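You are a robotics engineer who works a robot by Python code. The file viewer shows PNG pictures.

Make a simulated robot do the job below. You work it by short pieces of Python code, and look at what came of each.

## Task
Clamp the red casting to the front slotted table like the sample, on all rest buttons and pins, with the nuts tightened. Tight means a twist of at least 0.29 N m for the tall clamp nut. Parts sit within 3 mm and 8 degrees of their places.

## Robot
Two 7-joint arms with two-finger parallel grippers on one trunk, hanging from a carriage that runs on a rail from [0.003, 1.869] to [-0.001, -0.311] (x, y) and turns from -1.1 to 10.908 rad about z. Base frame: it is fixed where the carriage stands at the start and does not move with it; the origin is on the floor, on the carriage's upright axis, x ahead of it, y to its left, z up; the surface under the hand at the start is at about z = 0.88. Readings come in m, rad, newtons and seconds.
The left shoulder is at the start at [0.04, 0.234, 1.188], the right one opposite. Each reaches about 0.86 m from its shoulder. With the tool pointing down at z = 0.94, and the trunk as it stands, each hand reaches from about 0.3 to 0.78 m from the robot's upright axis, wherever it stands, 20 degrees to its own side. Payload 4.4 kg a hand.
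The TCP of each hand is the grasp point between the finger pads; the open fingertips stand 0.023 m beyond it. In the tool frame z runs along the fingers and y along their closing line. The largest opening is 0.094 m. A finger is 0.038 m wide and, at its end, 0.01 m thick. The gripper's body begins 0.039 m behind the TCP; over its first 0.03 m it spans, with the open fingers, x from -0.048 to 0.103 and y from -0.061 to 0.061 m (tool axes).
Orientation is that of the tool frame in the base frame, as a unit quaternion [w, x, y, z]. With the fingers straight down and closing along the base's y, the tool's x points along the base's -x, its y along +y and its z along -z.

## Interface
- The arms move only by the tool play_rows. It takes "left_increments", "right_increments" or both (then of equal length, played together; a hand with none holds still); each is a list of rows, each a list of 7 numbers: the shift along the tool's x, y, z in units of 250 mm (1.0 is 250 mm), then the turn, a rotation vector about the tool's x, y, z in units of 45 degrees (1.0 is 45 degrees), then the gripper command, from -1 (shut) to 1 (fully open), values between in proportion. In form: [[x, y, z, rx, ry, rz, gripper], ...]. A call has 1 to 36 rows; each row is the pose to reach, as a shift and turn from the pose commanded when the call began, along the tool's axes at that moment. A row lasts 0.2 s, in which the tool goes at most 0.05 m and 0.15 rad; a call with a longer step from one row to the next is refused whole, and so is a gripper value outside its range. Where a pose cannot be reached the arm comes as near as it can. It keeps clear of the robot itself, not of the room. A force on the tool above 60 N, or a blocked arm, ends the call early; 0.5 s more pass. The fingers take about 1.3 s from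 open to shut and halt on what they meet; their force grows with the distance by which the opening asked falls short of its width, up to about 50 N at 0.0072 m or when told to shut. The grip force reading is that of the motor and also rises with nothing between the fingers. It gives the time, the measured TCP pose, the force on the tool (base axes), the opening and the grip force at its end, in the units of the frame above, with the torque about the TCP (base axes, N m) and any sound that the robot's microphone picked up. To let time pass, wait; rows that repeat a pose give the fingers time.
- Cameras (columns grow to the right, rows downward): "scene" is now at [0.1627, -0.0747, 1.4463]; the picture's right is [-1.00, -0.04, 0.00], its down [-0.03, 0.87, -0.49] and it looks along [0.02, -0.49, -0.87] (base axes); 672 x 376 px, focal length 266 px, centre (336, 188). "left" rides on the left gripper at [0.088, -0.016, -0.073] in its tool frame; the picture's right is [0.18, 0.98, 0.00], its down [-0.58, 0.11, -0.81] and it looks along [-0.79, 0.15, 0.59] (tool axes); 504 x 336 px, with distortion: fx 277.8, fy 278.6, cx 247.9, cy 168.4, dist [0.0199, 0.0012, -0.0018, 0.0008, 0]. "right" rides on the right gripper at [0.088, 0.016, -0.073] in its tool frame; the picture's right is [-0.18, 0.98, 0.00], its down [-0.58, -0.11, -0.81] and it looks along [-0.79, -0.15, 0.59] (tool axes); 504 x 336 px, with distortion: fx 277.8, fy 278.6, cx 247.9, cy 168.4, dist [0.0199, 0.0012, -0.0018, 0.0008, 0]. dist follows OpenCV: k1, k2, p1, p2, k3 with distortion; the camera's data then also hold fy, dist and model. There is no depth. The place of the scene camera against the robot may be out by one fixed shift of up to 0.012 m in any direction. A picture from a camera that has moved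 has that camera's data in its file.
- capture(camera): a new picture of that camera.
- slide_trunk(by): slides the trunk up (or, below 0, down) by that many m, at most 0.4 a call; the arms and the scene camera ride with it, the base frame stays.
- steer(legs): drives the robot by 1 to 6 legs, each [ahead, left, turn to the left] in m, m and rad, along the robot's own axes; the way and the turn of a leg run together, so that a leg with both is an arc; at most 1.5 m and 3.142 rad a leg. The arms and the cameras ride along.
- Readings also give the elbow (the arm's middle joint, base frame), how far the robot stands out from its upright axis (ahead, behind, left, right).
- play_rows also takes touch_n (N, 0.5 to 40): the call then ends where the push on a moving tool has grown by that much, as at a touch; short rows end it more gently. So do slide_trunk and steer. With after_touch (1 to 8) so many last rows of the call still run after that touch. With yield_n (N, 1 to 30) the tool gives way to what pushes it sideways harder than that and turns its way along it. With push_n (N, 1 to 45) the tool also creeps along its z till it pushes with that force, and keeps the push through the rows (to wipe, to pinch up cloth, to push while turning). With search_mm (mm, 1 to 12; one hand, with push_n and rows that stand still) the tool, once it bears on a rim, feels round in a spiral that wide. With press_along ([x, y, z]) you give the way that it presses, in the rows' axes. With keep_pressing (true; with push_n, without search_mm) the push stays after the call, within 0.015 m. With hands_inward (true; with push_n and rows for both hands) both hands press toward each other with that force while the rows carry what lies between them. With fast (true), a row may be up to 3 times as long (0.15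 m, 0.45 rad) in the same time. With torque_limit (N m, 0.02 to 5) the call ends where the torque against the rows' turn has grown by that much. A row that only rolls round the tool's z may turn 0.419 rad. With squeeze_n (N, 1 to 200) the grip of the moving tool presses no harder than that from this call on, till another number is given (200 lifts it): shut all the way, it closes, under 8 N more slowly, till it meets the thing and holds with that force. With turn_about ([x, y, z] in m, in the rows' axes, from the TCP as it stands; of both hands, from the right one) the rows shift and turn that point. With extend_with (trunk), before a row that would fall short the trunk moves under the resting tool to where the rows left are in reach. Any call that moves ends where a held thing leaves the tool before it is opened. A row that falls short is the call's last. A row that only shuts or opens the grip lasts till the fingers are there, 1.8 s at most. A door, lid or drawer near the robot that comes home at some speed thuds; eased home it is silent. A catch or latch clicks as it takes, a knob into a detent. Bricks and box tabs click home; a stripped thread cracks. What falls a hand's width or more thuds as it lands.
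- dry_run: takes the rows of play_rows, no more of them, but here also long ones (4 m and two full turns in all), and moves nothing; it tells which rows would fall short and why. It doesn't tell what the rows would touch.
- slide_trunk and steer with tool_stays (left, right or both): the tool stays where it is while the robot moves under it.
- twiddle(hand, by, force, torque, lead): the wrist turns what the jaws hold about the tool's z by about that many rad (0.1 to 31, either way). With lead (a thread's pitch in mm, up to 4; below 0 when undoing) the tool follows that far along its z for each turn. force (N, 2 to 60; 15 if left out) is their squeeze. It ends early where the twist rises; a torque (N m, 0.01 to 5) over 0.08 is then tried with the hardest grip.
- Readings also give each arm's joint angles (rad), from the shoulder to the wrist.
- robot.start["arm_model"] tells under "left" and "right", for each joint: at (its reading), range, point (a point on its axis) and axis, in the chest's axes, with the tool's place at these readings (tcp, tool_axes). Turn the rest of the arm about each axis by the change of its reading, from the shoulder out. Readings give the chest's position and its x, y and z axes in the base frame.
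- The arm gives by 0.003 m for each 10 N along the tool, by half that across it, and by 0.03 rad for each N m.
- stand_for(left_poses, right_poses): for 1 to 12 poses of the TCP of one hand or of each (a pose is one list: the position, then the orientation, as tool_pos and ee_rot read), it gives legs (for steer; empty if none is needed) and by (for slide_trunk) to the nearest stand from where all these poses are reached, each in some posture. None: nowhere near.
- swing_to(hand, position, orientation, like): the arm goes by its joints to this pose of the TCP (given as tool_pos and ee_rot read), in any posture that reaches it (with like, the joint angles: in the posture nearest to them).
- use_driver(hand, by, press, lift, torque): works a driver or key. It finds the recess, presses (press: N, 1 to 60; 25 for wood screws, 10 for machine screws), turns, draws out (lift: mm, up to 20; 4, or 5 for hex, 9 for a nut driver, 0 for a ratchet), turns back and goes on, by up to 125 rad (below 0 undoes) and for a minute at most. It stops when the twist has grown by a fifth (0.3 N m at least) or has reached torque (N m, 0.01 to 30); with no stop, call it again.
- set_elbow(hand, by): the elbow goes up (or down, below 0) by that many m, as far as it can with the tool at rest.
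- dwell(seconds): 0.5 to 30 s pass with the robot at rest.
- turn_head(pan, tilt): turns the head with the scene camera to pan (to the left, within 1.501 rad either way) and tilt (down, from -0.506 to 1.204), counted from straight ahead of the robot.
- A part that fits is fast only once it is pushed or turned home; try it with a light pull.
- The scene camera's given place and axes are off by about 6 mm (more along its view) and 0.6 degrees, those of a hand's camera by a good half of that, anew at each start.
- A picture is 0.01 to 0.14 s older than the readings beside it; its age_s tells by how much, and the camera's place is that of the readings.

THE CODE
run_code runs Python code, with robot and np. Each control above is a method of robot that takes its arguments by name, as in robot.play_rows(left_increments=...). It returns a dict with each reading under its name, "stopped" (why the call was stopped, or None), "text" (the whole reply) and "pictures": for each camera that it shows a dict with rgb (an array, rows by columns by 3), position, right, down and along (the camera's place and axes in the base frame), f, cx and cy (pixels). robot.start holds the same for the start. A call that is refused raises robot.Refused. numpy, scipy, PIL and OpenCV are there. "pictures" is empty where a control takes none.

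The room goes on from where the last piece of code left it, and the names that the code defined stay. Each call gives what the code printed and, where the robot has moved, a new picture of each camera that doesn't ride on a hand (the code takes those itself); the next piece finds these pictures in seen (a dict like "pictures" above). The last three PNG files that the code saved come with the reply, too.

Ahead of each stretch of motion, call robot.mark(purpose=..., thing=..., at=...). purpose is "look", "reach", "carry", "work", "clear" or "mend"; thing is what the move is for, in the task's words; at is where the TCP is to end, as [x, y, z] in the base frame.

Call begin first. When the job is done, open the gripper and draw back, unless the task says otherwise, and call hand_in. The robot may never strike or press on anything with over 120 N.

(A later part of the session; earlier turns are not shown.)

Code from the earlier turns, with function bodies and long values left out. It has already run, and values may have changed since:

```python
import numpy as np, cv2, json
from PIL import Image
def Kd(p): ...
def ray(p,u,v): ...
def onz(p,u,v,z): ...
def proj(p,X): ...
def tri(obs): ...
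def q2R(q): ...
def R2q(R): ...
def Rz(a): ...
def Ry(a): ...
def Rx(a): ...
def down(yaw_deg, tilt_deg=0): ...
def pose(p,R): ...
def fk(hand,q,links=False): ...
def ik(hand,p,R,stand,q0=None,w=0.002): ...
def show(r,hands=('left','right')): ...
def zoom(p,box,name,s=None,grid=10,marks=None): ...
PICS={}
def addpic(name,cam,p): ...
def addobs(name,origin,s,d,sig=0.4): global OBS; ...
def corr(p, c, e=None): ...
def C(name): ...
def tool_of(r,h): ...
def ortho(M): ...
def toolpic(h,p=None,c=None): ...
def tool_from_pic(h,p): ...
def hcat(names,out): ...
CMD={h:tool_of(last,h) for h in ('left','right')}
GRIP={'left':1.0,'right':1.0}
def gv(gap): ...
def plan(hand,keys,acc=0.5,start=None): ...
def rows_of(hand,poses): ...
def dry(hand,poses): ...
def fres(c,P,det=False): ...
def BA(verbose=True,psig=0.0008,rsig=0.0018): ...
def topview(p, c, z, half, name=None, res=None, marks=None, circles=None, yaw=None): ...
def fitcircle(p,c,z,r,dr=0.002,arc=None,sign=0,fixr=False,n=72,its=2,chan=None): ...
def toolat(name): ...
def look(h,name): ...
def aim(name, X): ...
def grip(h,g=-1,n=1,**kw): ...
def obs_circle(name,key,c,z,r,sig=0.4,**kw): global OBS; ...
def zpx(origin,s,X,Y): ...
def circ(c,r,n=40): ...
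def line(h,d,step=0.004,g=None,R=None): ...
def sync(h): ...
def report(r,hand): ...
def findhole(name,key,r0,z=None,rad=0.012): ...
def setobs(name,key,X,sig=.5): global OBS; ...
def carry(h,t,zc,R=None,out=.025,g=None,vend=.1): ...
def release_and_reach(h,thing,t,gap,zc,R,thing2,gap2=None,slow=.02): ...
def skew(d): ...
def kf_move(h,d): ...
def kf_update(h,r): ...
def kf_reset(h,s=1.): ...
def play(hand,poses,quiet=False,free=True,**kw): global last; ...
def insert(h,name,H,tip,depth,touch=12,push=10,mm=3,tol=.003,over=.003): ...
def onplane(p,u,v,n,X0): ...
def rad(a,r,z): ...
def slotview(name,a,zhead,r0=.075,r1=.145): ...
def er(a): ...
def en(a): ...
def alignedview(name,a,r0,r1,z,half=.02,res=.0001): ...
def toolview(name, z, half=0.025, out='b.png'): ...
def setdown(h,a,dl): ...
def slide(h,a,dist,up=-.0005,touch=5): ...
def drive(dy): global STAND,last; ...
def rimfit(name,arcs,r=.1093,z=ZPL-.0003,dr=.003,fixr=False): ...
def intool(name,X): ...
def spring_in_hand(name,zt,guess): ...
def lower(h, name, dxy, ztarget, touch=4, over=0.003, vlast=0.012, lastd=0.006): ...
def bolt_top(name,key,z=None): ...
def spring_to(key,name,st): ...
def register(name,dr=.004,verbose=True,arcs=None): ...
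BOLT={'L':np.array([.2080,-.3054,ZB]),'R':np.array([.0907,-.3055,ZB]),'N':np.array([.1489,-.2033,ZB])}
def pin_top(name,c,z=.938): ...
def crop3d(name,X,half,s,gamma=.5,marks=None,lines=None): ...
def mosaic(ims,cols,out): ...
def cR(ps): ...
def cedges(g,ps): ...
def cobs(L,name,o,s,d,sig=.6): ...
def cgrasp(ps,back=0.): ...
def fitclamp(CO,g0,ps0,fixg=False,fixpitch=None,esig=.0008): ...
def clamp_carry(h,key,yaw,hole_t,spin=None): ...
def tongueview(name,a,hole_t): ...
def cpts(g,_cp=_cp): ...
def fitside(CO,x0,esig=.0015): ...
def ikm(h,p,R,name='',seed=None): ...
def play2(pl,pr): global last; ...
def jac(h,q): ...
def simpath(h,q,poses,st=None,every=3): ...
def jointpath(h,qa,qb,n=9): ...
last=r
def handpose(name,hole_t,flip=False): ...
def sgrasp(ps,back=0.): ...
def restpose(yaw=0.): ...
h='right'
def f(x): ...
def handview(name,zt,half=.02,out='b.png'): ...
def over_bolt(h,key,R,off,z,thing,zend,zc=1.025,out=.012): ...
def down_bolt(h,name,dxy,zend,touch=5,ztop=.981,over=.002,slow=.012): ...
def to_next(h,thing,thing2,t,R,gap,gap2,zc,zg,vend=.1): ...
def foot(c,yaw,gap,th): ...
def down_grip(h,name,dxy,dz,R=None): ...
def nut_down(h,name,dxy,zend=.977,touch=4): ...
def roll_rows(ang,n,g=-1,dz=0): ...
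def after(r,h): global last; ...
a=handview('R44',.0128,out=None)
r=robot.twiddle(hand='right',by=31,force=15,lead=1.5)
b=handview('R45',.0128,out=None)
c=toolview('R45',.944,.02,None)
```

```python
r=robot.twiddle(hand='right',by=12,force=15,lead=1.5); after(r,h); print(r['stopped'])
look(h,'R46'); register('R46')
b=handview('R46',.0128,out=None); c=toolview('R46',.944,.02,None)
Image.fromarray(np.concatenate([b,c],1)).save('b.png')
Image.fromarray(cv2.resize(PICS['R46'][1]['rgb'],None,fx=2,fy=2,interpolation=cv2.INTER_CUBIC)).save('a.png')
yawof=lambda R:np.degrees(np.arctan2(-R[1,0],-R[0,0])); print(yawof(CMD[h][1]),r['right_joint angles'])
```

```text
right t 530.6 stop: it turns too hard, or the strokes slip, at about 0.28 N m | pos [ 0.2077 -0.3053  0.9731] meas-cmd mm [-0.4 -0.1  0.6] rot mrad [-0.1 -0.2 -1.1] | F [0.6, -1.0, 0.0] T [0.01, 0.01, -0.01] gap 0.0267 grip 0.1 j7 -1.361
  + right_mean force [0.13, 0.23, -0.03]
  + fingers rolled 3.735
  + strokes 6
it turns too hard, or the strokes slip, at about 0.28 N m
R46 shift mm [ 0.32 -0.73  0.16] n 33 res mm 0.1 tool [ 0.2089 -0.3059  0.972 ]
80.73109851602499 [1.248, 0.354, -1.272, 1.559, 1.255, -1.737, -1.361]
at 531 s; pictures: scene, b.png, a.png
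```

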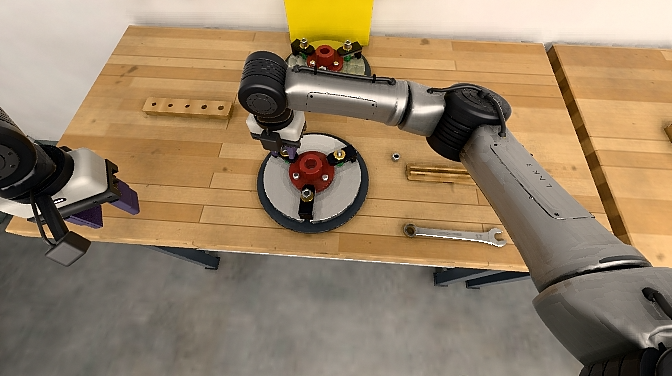

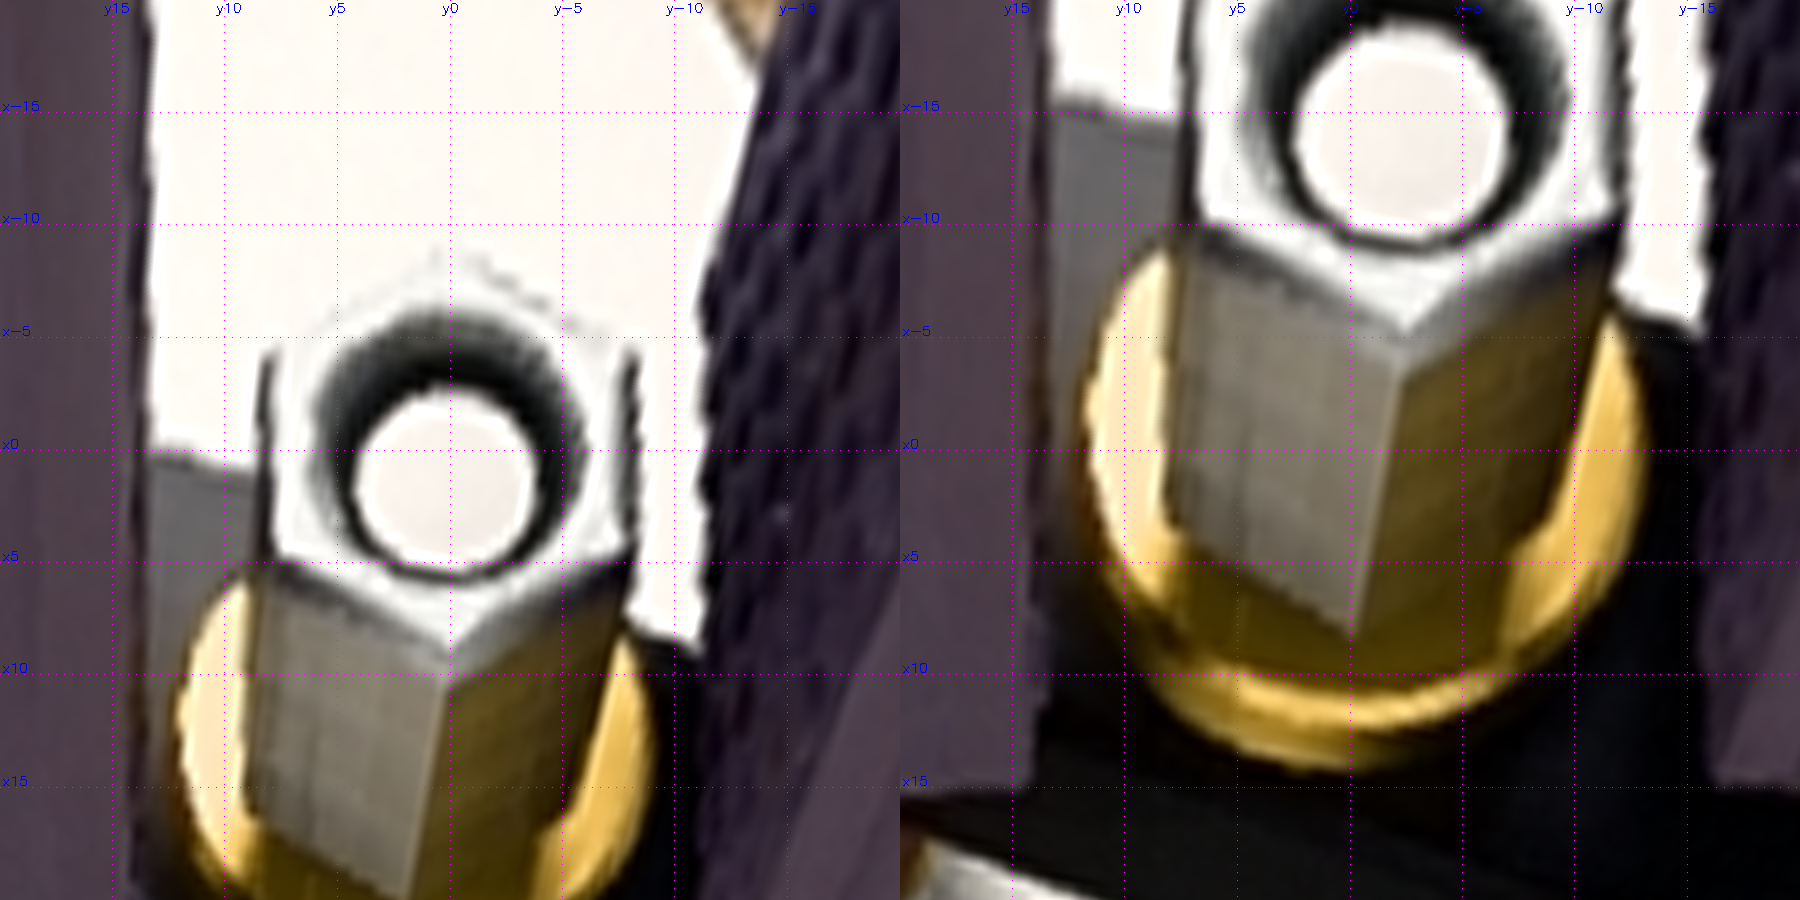

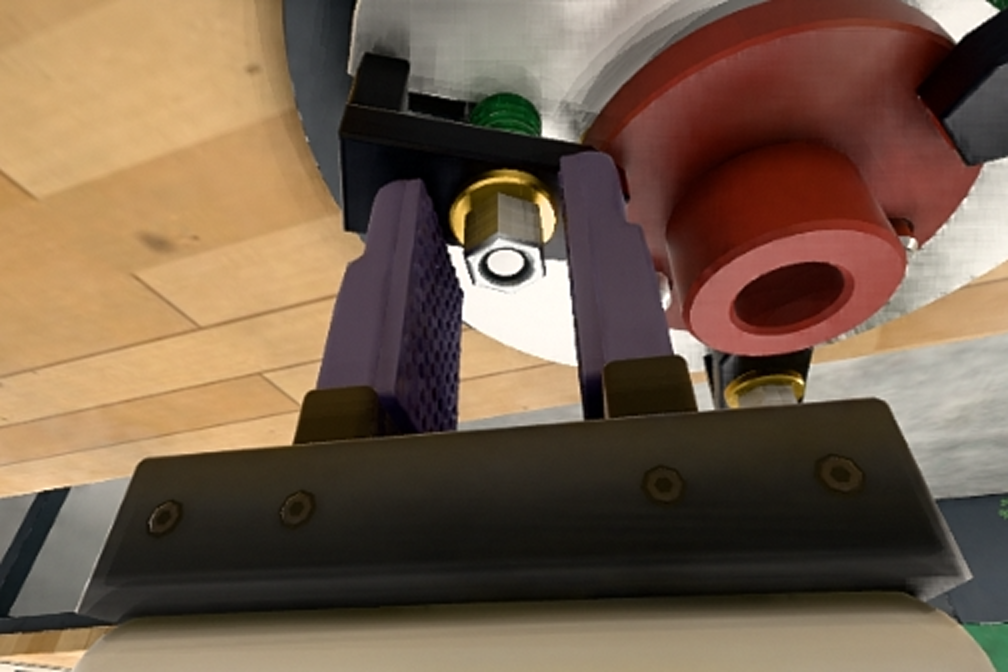

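```python
GRIP[h]=gv(.0267); NUTYAW={'N':38.95,'L':yawof(CMD[h][1])}
R134=down(134)
r=to_next(h,'nut','nut',np.r_[-.0438,-.342,.936],R134,.0267,.030,1.012,.907)
look(h,'R47'); print(toolat('R47')[0],CMD[h][0])
a=toolview('R47',.893,.02,None); b=toolview('R47',.885,.06,None)
Image.fromarray(np.concatenate([a,b],1)).save('b.png')
```

```text
dry 14 every row is in reach
right t 533.8 stop: None | pos [-0.0422 -0.3411  0.9363] meas-cmd mm [1.6 0.9 0.3] rot mrad [-2.6 -1.1 -7.2] | F [-0.1, -0.3, -1.0] T [-0.01, -0.02, -0.03] gap 0.0298 grip 0.0 j7 -2.487
[-0.0432 -0.3409  0.9368] [-0.0424 -0.341   0.9363]
at 534 s; pictures: scene, b.png
```

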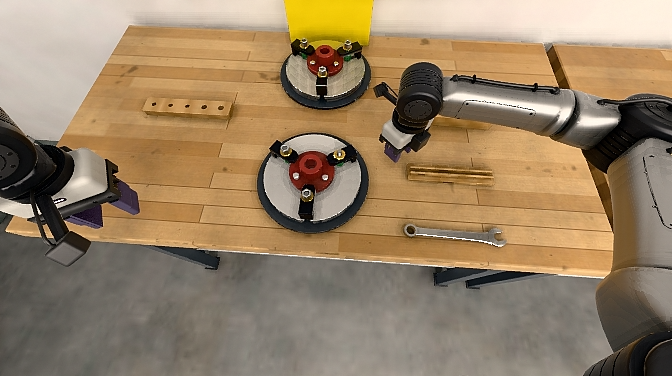

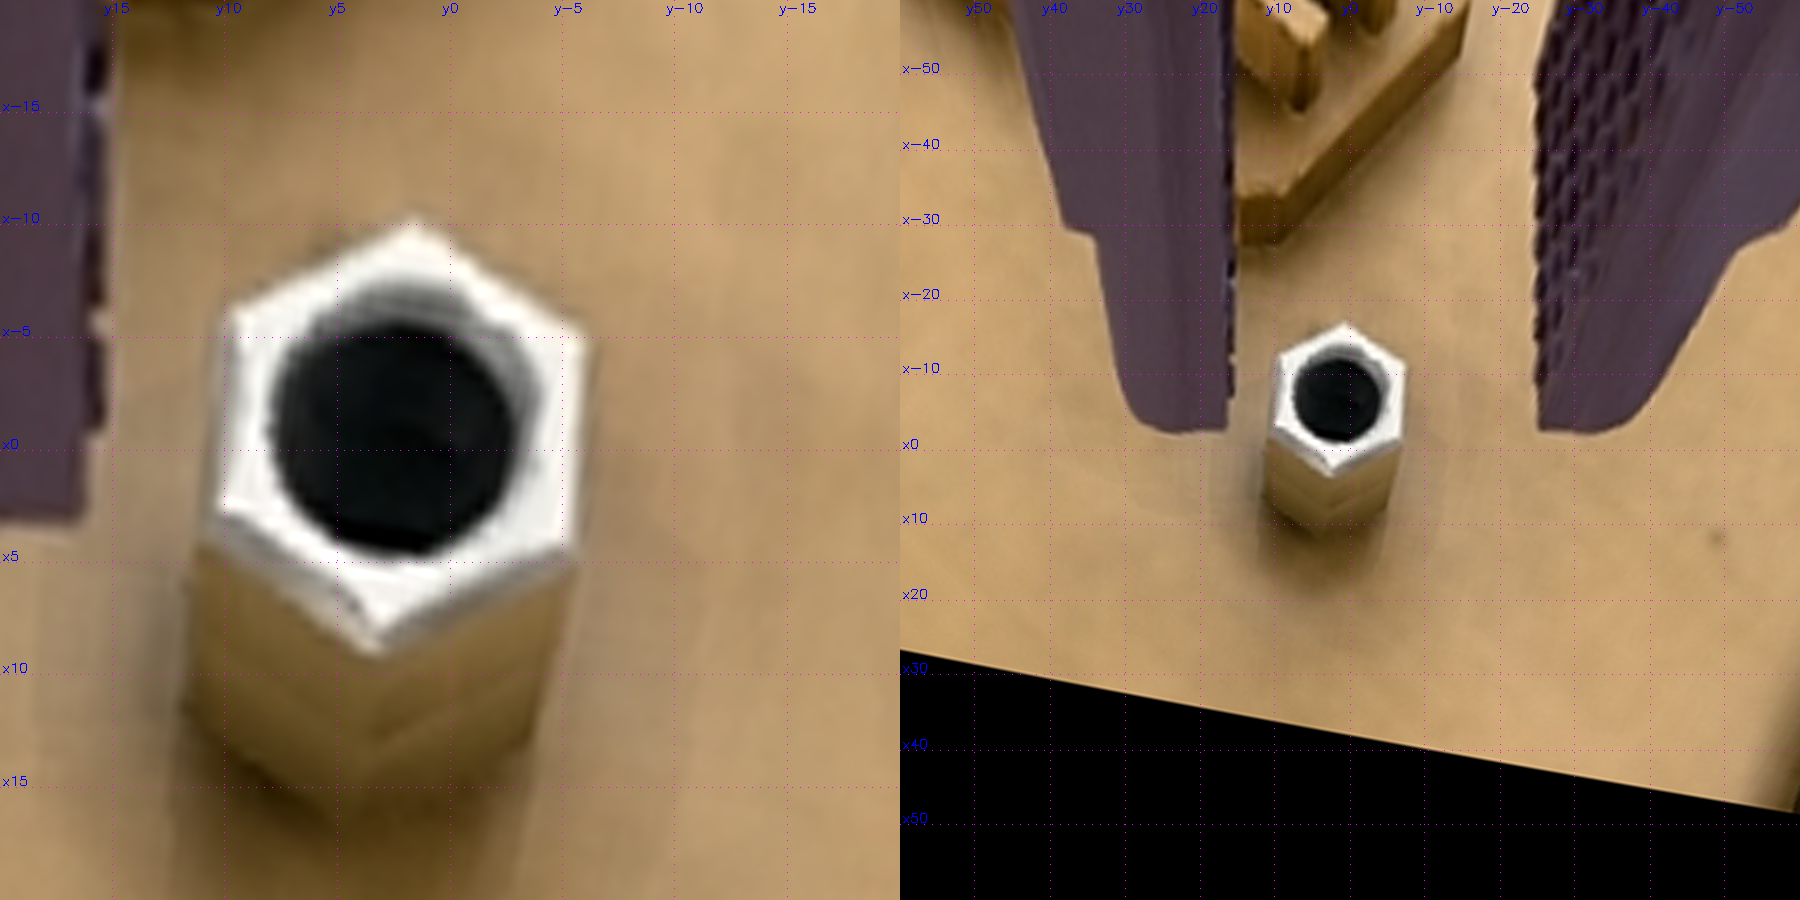

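```python
r=down_grip(h,'R47',(-.0005,.0024),.0297,R=down(129.5))
look(h,'R48')
assert .015<r['right_finger_gap']<.0175
R150=down(150)
r=over_bolt(h,'R',R150,np.array([0,0,.0265]),1.003,'nut',.978,zc=1.028,out=.02)
look(h,'R49'); register('R49')
a=handview('R49',.0128,out=None); b=toolview('R49',.958,.02,None)
Image.fromarray(np.concatenate([a,b],1)).save('b.png')
ims=[cv2.resize(PICS[n][1]['rgb'][92:152,226:276],None,fx=12,fy=12,interpolation=cv2.INTER_CUBIC) for n in('R34','R42','R49')]
Image.fromarray(np.concatenate(ims,1)).save('a.png')
print(intool('R49',BOLT['R']))
```

```text
right t 535.0 stop: None | pos [-0.0446 -0.3416  0.9053] meas-cmd mm [-0.1  0.7 -1.3] rot mrad [ 8.1 -1.6  9.6] | F [0.1, -0.2, 0.1] T [0.01, -0.02, -0.01] gap 0.0298 grip 0.0 j7 -2.445
right t 535.7 stop: None | pos [-0.0448 -0.3415  0.9051] meas-cmd mm [-0.3  0.5 -0.8] rot mrad [-0.4 -0.9 -3. ] | F [-0.5, 0.0, 0.6] T [-0.01, 0.02, 0.02] gap 0.016 grip 50.1 j7 -2.436
  + right_mean force [-0.14, -0.15, -0.03]
dry 11 every row is in reach
right t 538.3 stop: None | pos [ 0.0889 -0.306   1.0033] meas-cmd mm [-1.3  0.4  0.3] rot mrad [0.5 1.9 1.6] | F [0.5, 0.6, 0.1] T [0.05, 0.02, -0.02] gap 0.016 grip 49.9 j7 -2.536
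R49 shift mm [1.79 0.36 0.66] n 34 res mm 0.11 tool [ 0.0893 -0.3075  1.004 ]
[ 0.0003 -0.0015  0.046 ]
at 538 s; pictures: scene, b.png, a.png
```

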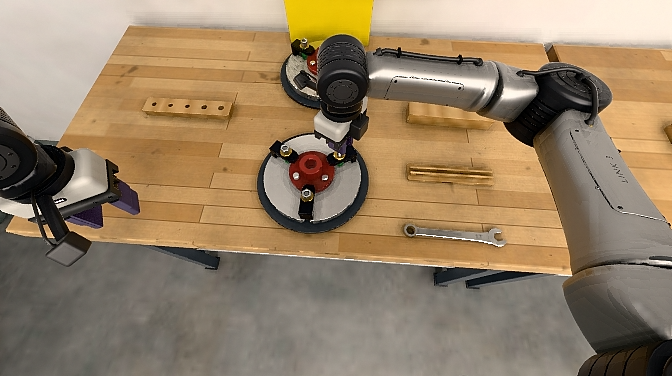

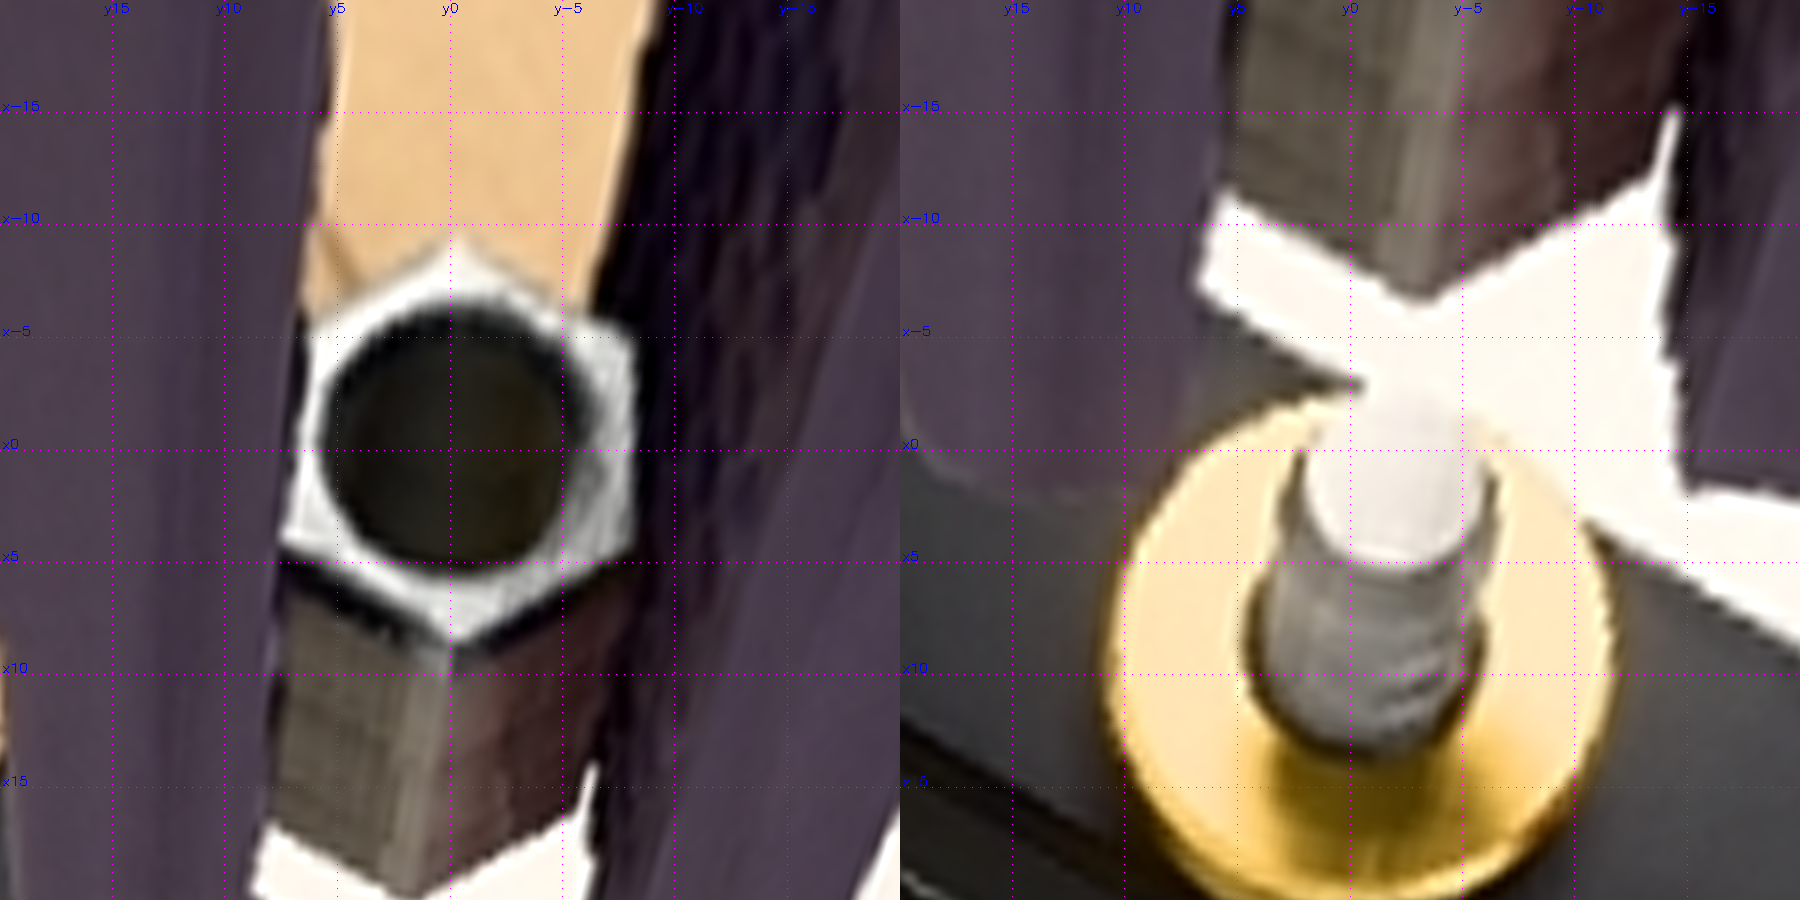

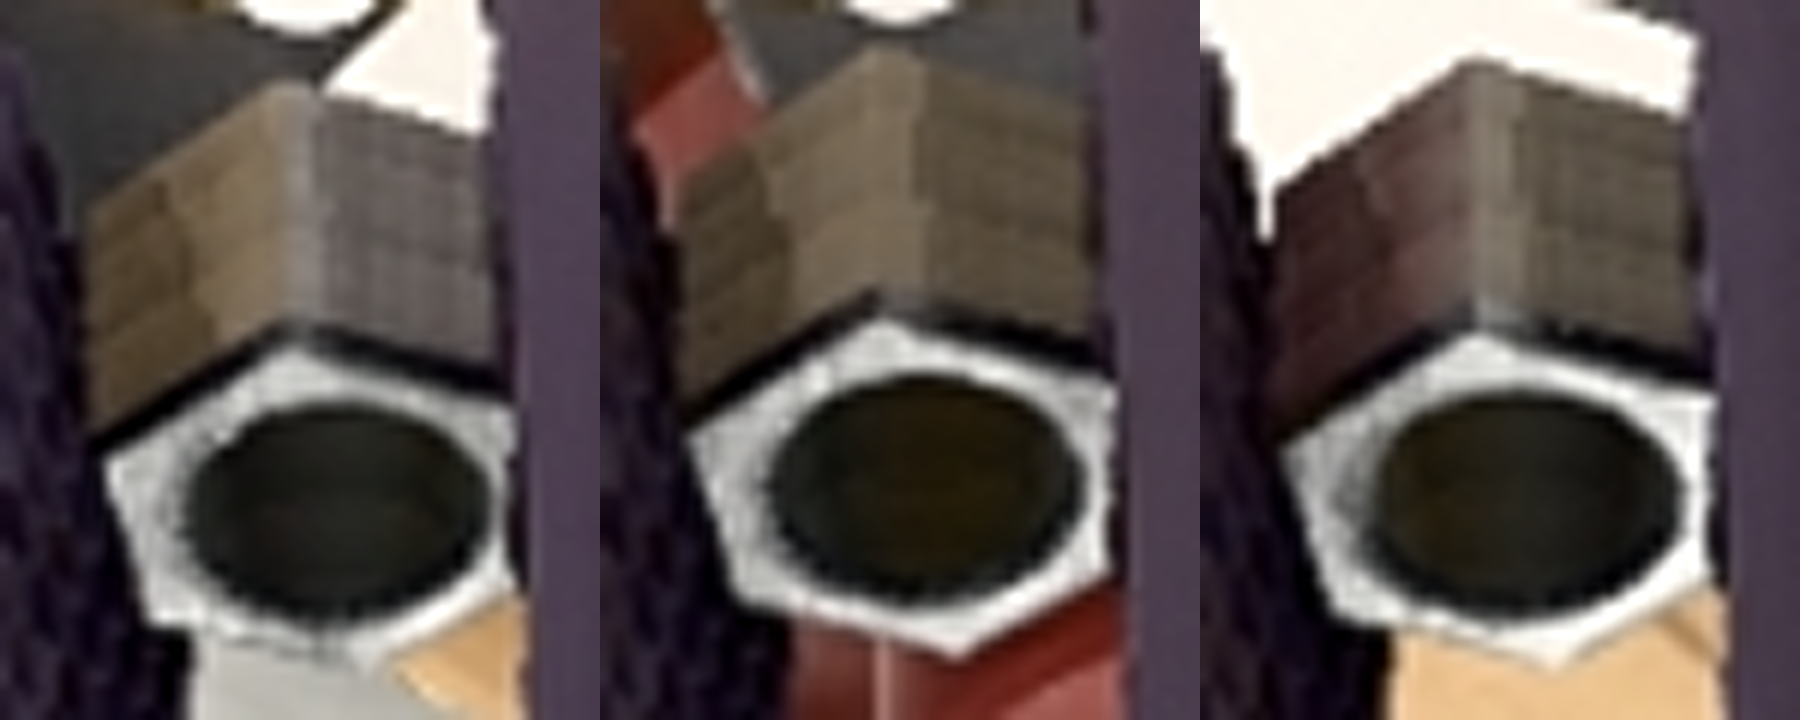

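```python
r=nut_down(h,'R49',(-.0001,-.002),zend=.973)
look(h,'R50'); register('R50')
a=handview('R50',.0128,out=None); b=toolview('R50',.945,.02,None)
Image.fromarray(np.concatenate([a,b],1)).save('b.png')
print(robot.dry_run(right_increments=roll_rows(5.236,13))['text'])
```

```text
right t 540.9 stop: stopped in row 11 (right hand): the force on the tool changed by as much as was asked; the commanded pose now lies on the row's line, as far along as the tool got | pos [ 0.0903 -0.3052  0.9761] meas-cmd mm [-0.4 -0.8  0. ] rot mrad [-1.6  2.2 -1.1] | F [0.6, 0.4, 0.6] T [-0.01, 0.01, -0.03] gap 0.016 grip 50.2 j7 -2.541
R50 shift mm [0.54 0.43 0.09] n 36 res mm 0.13 tool [ 0.09   -0.3056  0.9766]
every row is in reach
at 541 s; pictures: scene, b.png
```

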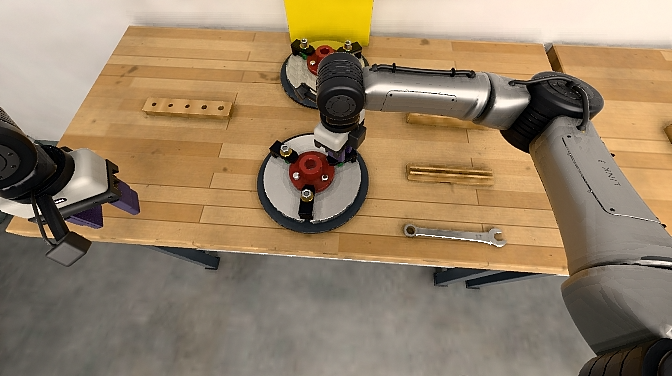

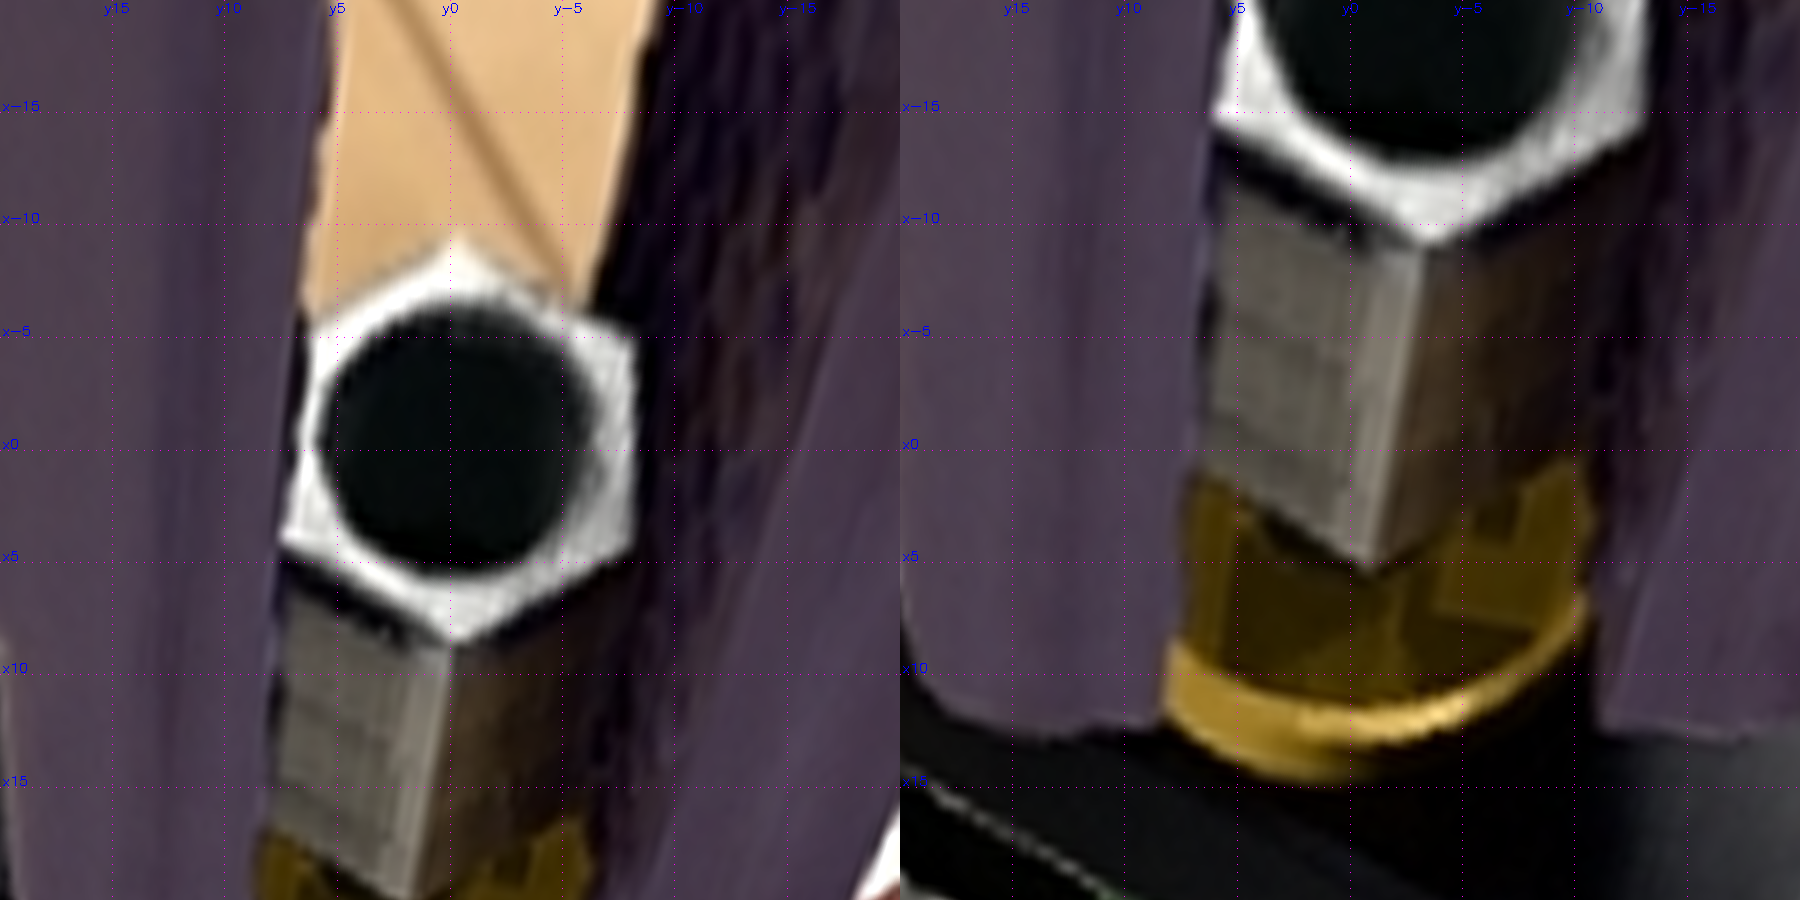

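```python
robot.mark(purpose='work',thing='nut',at=[float(BOLT['R'][0]),float(BOLT['R'][1]),.971])
A=5*np.pi/3
try:
    r=robot.play_rows(right_increments=roll_rows(A,13),push_n=3,torque_limit=.2,turn_about=[.0006,0,0]); print('with turn_about')
except robot.Refused as e:
    print('refused',e); r=robot.play_rows(right_increments=roll_rows(A,13),push_n=3,torque_limit=.2)
after(r,h); print(r['stopped'],yawof(CMD[h][1]),r['right_joint angles'])
look(h,'R51'); register('R51')
a=handview('R51',.0128,out=None); b=toolview('R51',.945,.02,None)
Image.fromarray(np.concatenate([a,b],1)).save('b.png')
```

```text
with turn_about
right t 544.5 stop: None | pos [ 0.0903 -0.3059  0.9753] meas-cmd mm [0.2 0.6 0. ] rot mrad [ 0.5  0.3 -0.8] | F [0.5, 0.2, 0.3] T [-0.05, -0.02, 0.0] gap 0.016 grip 50.2 j7 2.566
None -150.04499494816255 [0.918, 0.525, -0.85, 1.876, 1.091, -2.03, 2.566]
R51 shift mm [0.11 0.91 0.65] n 67 res mm 0.06 tool [ 0.0901 -0.3061  0.9759]
at 545 s; pictures: scene, b.png
```

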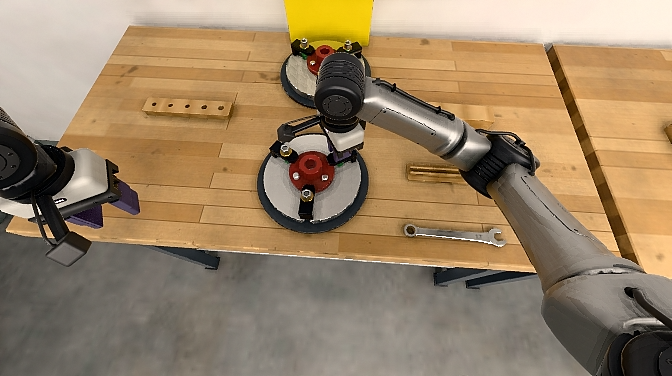

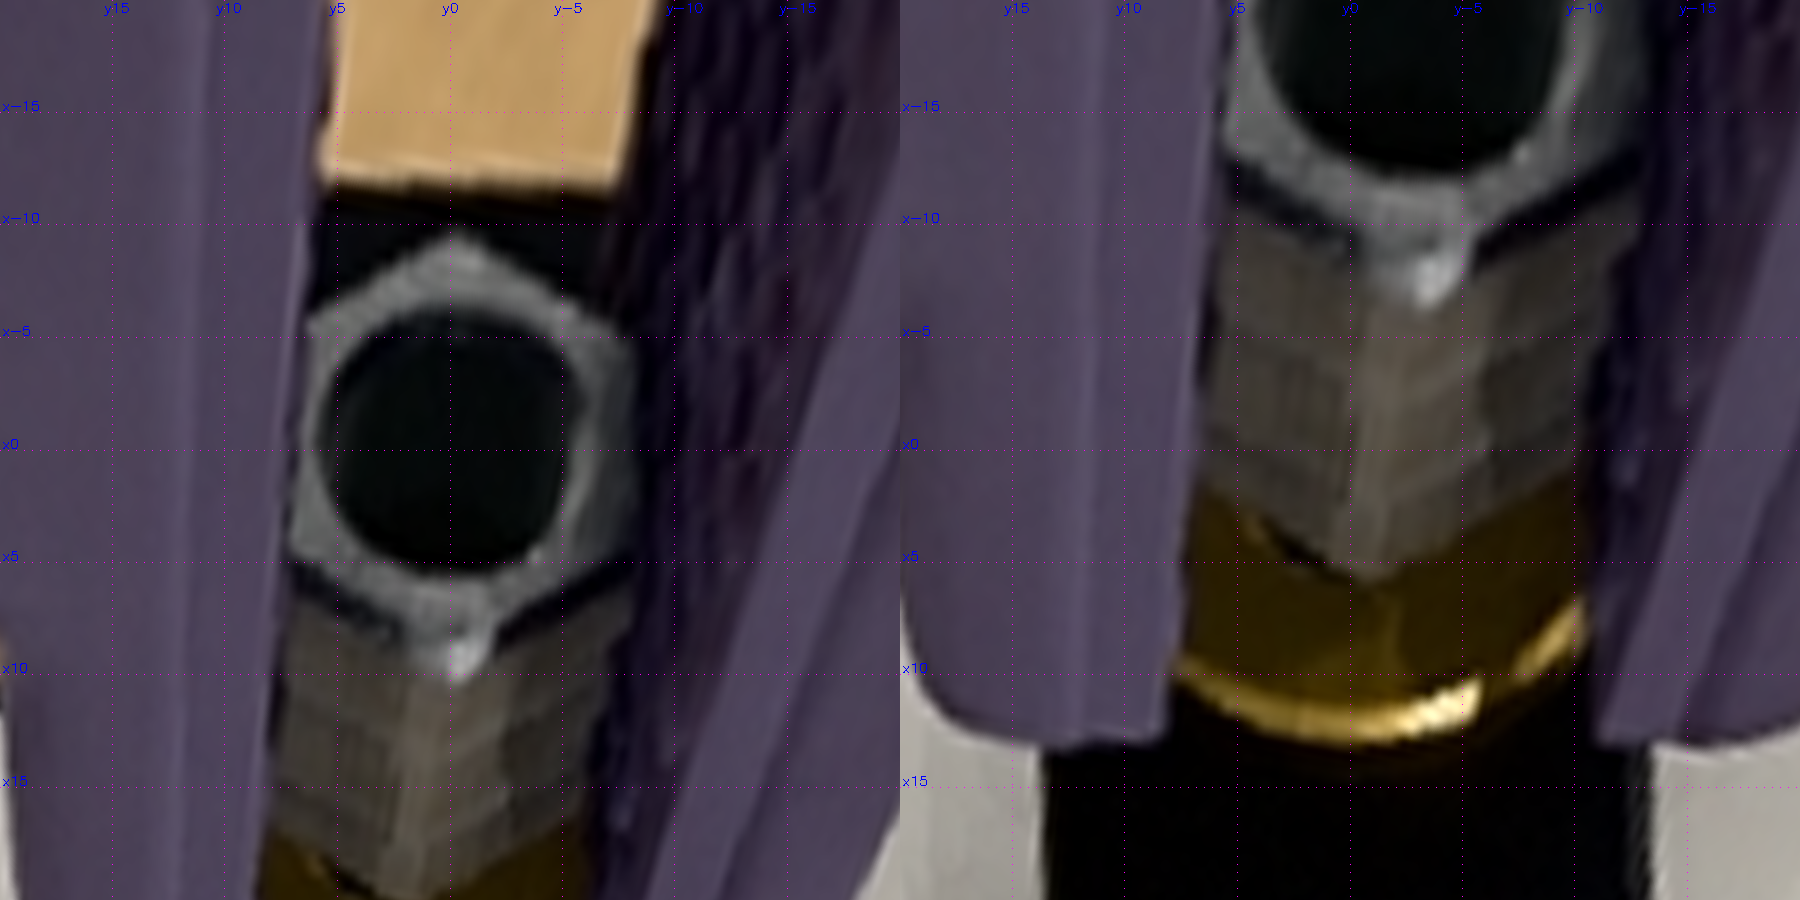

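```python
print(last['right_elbow'])
go=gv(.027)
def back_rows(ang,dx=0,dz=0):
    n=int(np.ceil(ang/.41)); z=dz/.25; x=dx/.25
    rows=[[0,0,0,0,0,0,go]]
    if dx or dz: rows.append([x,0,z,0,0,0,go])
    rows+=[[x,0,z,0,0,float(-ang*(i+1)/n/(np.pi/4)),go] for i in range(n)]
    rows.append(rows[-1][:6]+[-1]); return rows
print(robot.dry_run(right_increments=back_rows(A,.0006,0))['text'])
r=robot.play_rows(right_increments=back_rows(A,.0006,0)); after(r,h); print(r['right_elbow'],r['right_joint angles'],yawof(CMD[h][1]))
look(h,'R52'); register('R52')
a=handview('R52',.0128,out=None); b=toolview('R52',.945,.02,None)
Image.fromarray(np.concatenate([a,b],1)).save('b.png')
```

```text
[-0.2055, -0.2625, 1.0071]
every row is in reach
right t 549.1 stop: None | pos [ 0.09  -0.306  0.974] meas-cmd mm [-0.1  0.3 -0.8] rot mrad [-1.9 -0.1 -0.9] | F [-0.4, -1.0, 1.1] T [0.01, -0.02, -0.02] gap 0.016 grip 49.9 j7 -2.524
[-0.2388, -0.3059, 1.1384] [1.381, 0.695, -1.482, 1.883, 1.415, -1.583, -2.524] 150.255900020685
R52 shift mm [ 0.28  0.51 -0.04] n 34 res mm 0.08 tool [ 0.0905 -0.3061  0.9755]
at 549 s; pictures: scene, b.png
```

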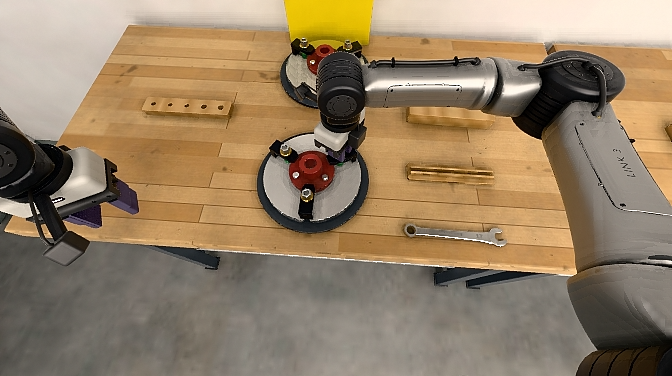

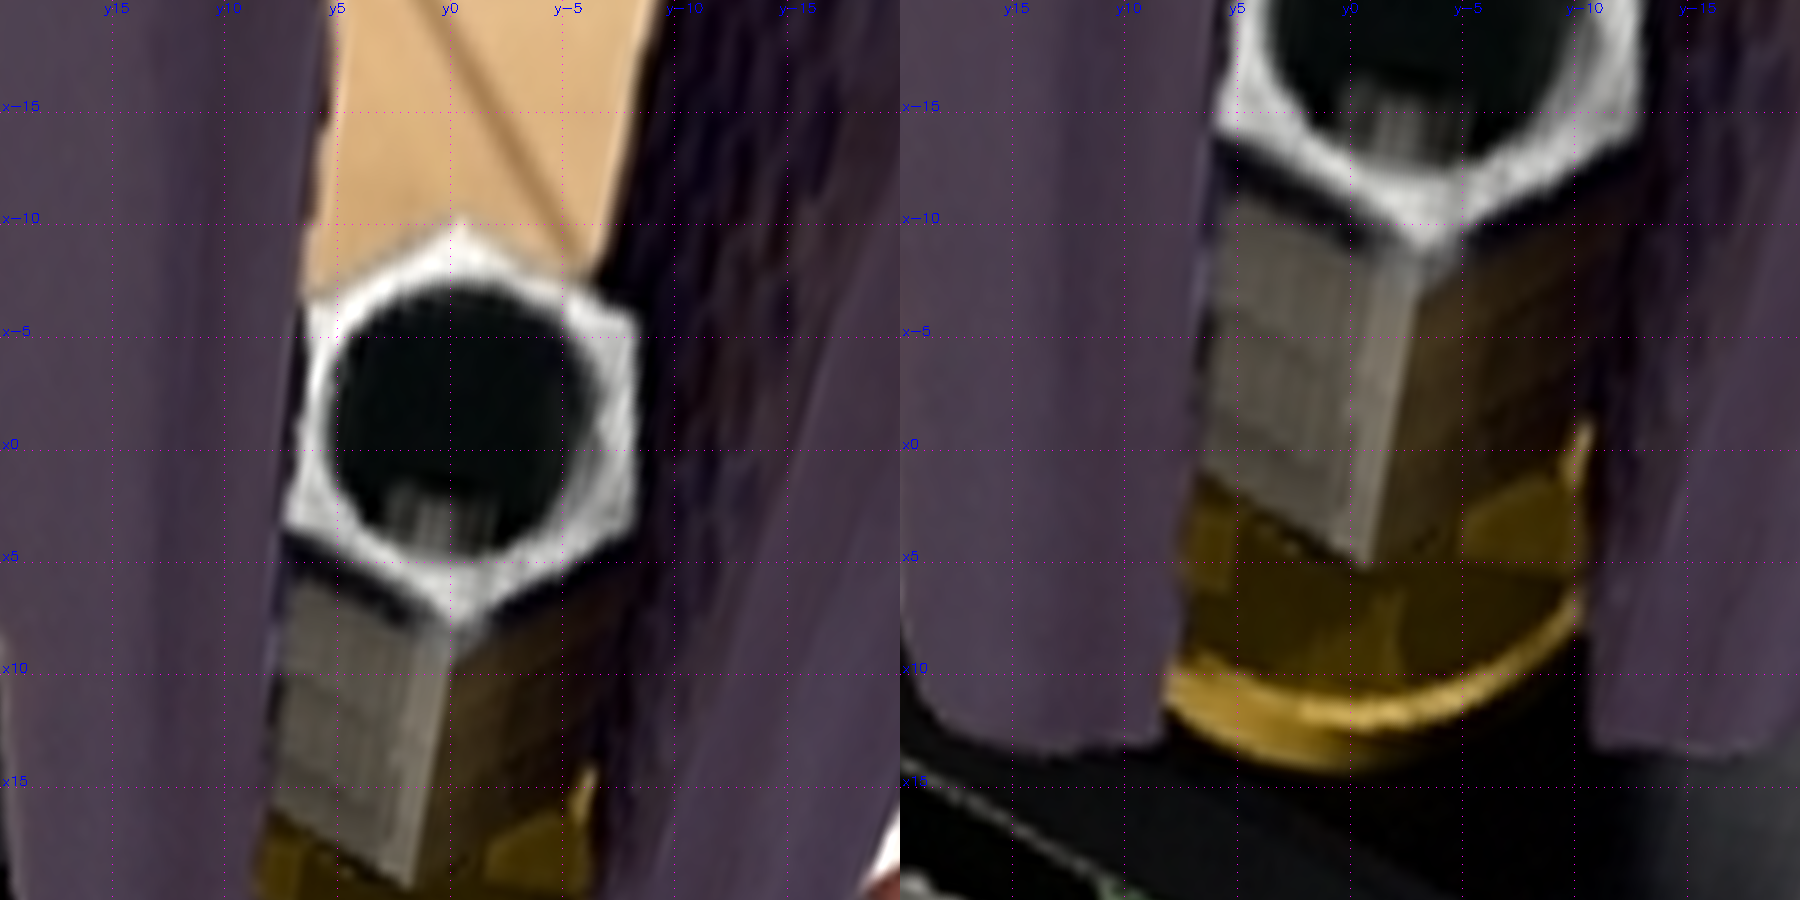

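```python
B=4*np.pi/3
for i in range(4):
    r=robot.play_rows(right_increments=roll_rows(B,11),push_n=2,torque_limit=.2); after(r,h); print('  elbow',r['right_elbow'])
    if r['stopped']: break
    if np.linalg.norm(r['right_contact_force'][:2])>7: print('side force'); break
    if i<3:
        r=robot.play_rows(right_increments=back_rows(B)); after(r,h)
        if r['stopped'] or r['right_finger_gap']>.0168: break
look(h,'R53'); register('R53'); print(yawof(CMD[h][1]))
a=handview('R53',.0128,out=None); b=toolview('R53',.944,.02,None)
Image.fromarray(np.concatenate([a,b],1)).save('b.png')
```

```text
right t 552.1 stop: None | pos [ 0.0898 -0.3058  0.975 ] meas-cmd mm [0.2 0.3 0.5] rot mrad [-1.4 -0.3 -1. ] | F [0.9, 0.3, 2.4] T [0.08, -0.07, 0.03] gap 0.016 grip 50.1 j7 1.614
  elbow [-0.2291, -0.2876, 1.0678]
right t 556.0 stop: None | pos [ 0.0902 -0.3065  0.9741] meas-cmd mm [ 1.  -0.1  0.7] rot mrad [ 1.1 -0.7 -0.8] | F [-1.1, 0.1, -0.4] T [0.03, -0.03, 0.01] gap 0.016 grip 50.1 j7 -2.527
right t 559.0 stop: None | pos [ 0.0893 -0.3067  0.9731] meas-cmd mm [-0.5  0.3  0.5] rot mrad [ 1.1 -0.2  0.1] | F [0.4, 1.2, -0.4] T [0.1, -0.02, 0.02] gap 0.0161 grip 50.3 j7 1.607
  elbow [-0.2266, -0.2852, 1.0614]
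right t 562.9 stop: None | pos [ 0.09   -0.3056  0.9708] meas-cmd mm [ 0.8  0.1 -0.4] rot mrad [ 0.4 -1.2 -0.8] | F [0.0, -0.3, 0.3] T [0.0, 0.0, 0.0] gap 0.0161 grip 50.5 j7 -2.529
right t 566.0 stop: None | pos [ 0.0892 -0.3053  0.9706] meas-cmd mm [-0.9  0.5 -0. ] rot mrad [ 2.7 -1.4 -0.1] | F [0.5, 0.0, 1.3] T [0.03, 0.05, 0.0] gap 0.016 grip 50.1 j7 1.597
  elbow [-0.2251, -0.2811, 1.0555]
right t 569.7 stop: None | pos [ 0.0902 -0.3063  0.9689] meas-cmd mm [ 0.4  0.2 -0.2] rot mrad [-1.2  0.4  0.2] | F [0.4, -0.7, -0.3] T [0.0, 0.0, 0.02] gap 0.0161 grip 49.3 j7 -2.532
right t 572.7 stop: None | pos [ 0.0897 -0.3061  0.969 ] meas-cmd mm [0.1 0.1 0. ] rot mrad [0.8 1.5 0.7] | F [-0.7, 0.4, 2.3] T [0.03, -0.03, 0.03] gap 0.0161 grip 49.8 j7 1.587
  elbow [-0.226, -0.2805, 1.0448]
R53 shift mm [ 0.25 -0.13  0.05] n 60 res mm 0.1 tool [ 0.0897 -0.3064  0.969 ]
-90.20331531302254
at 573 s; pictures: scene, b.png
```

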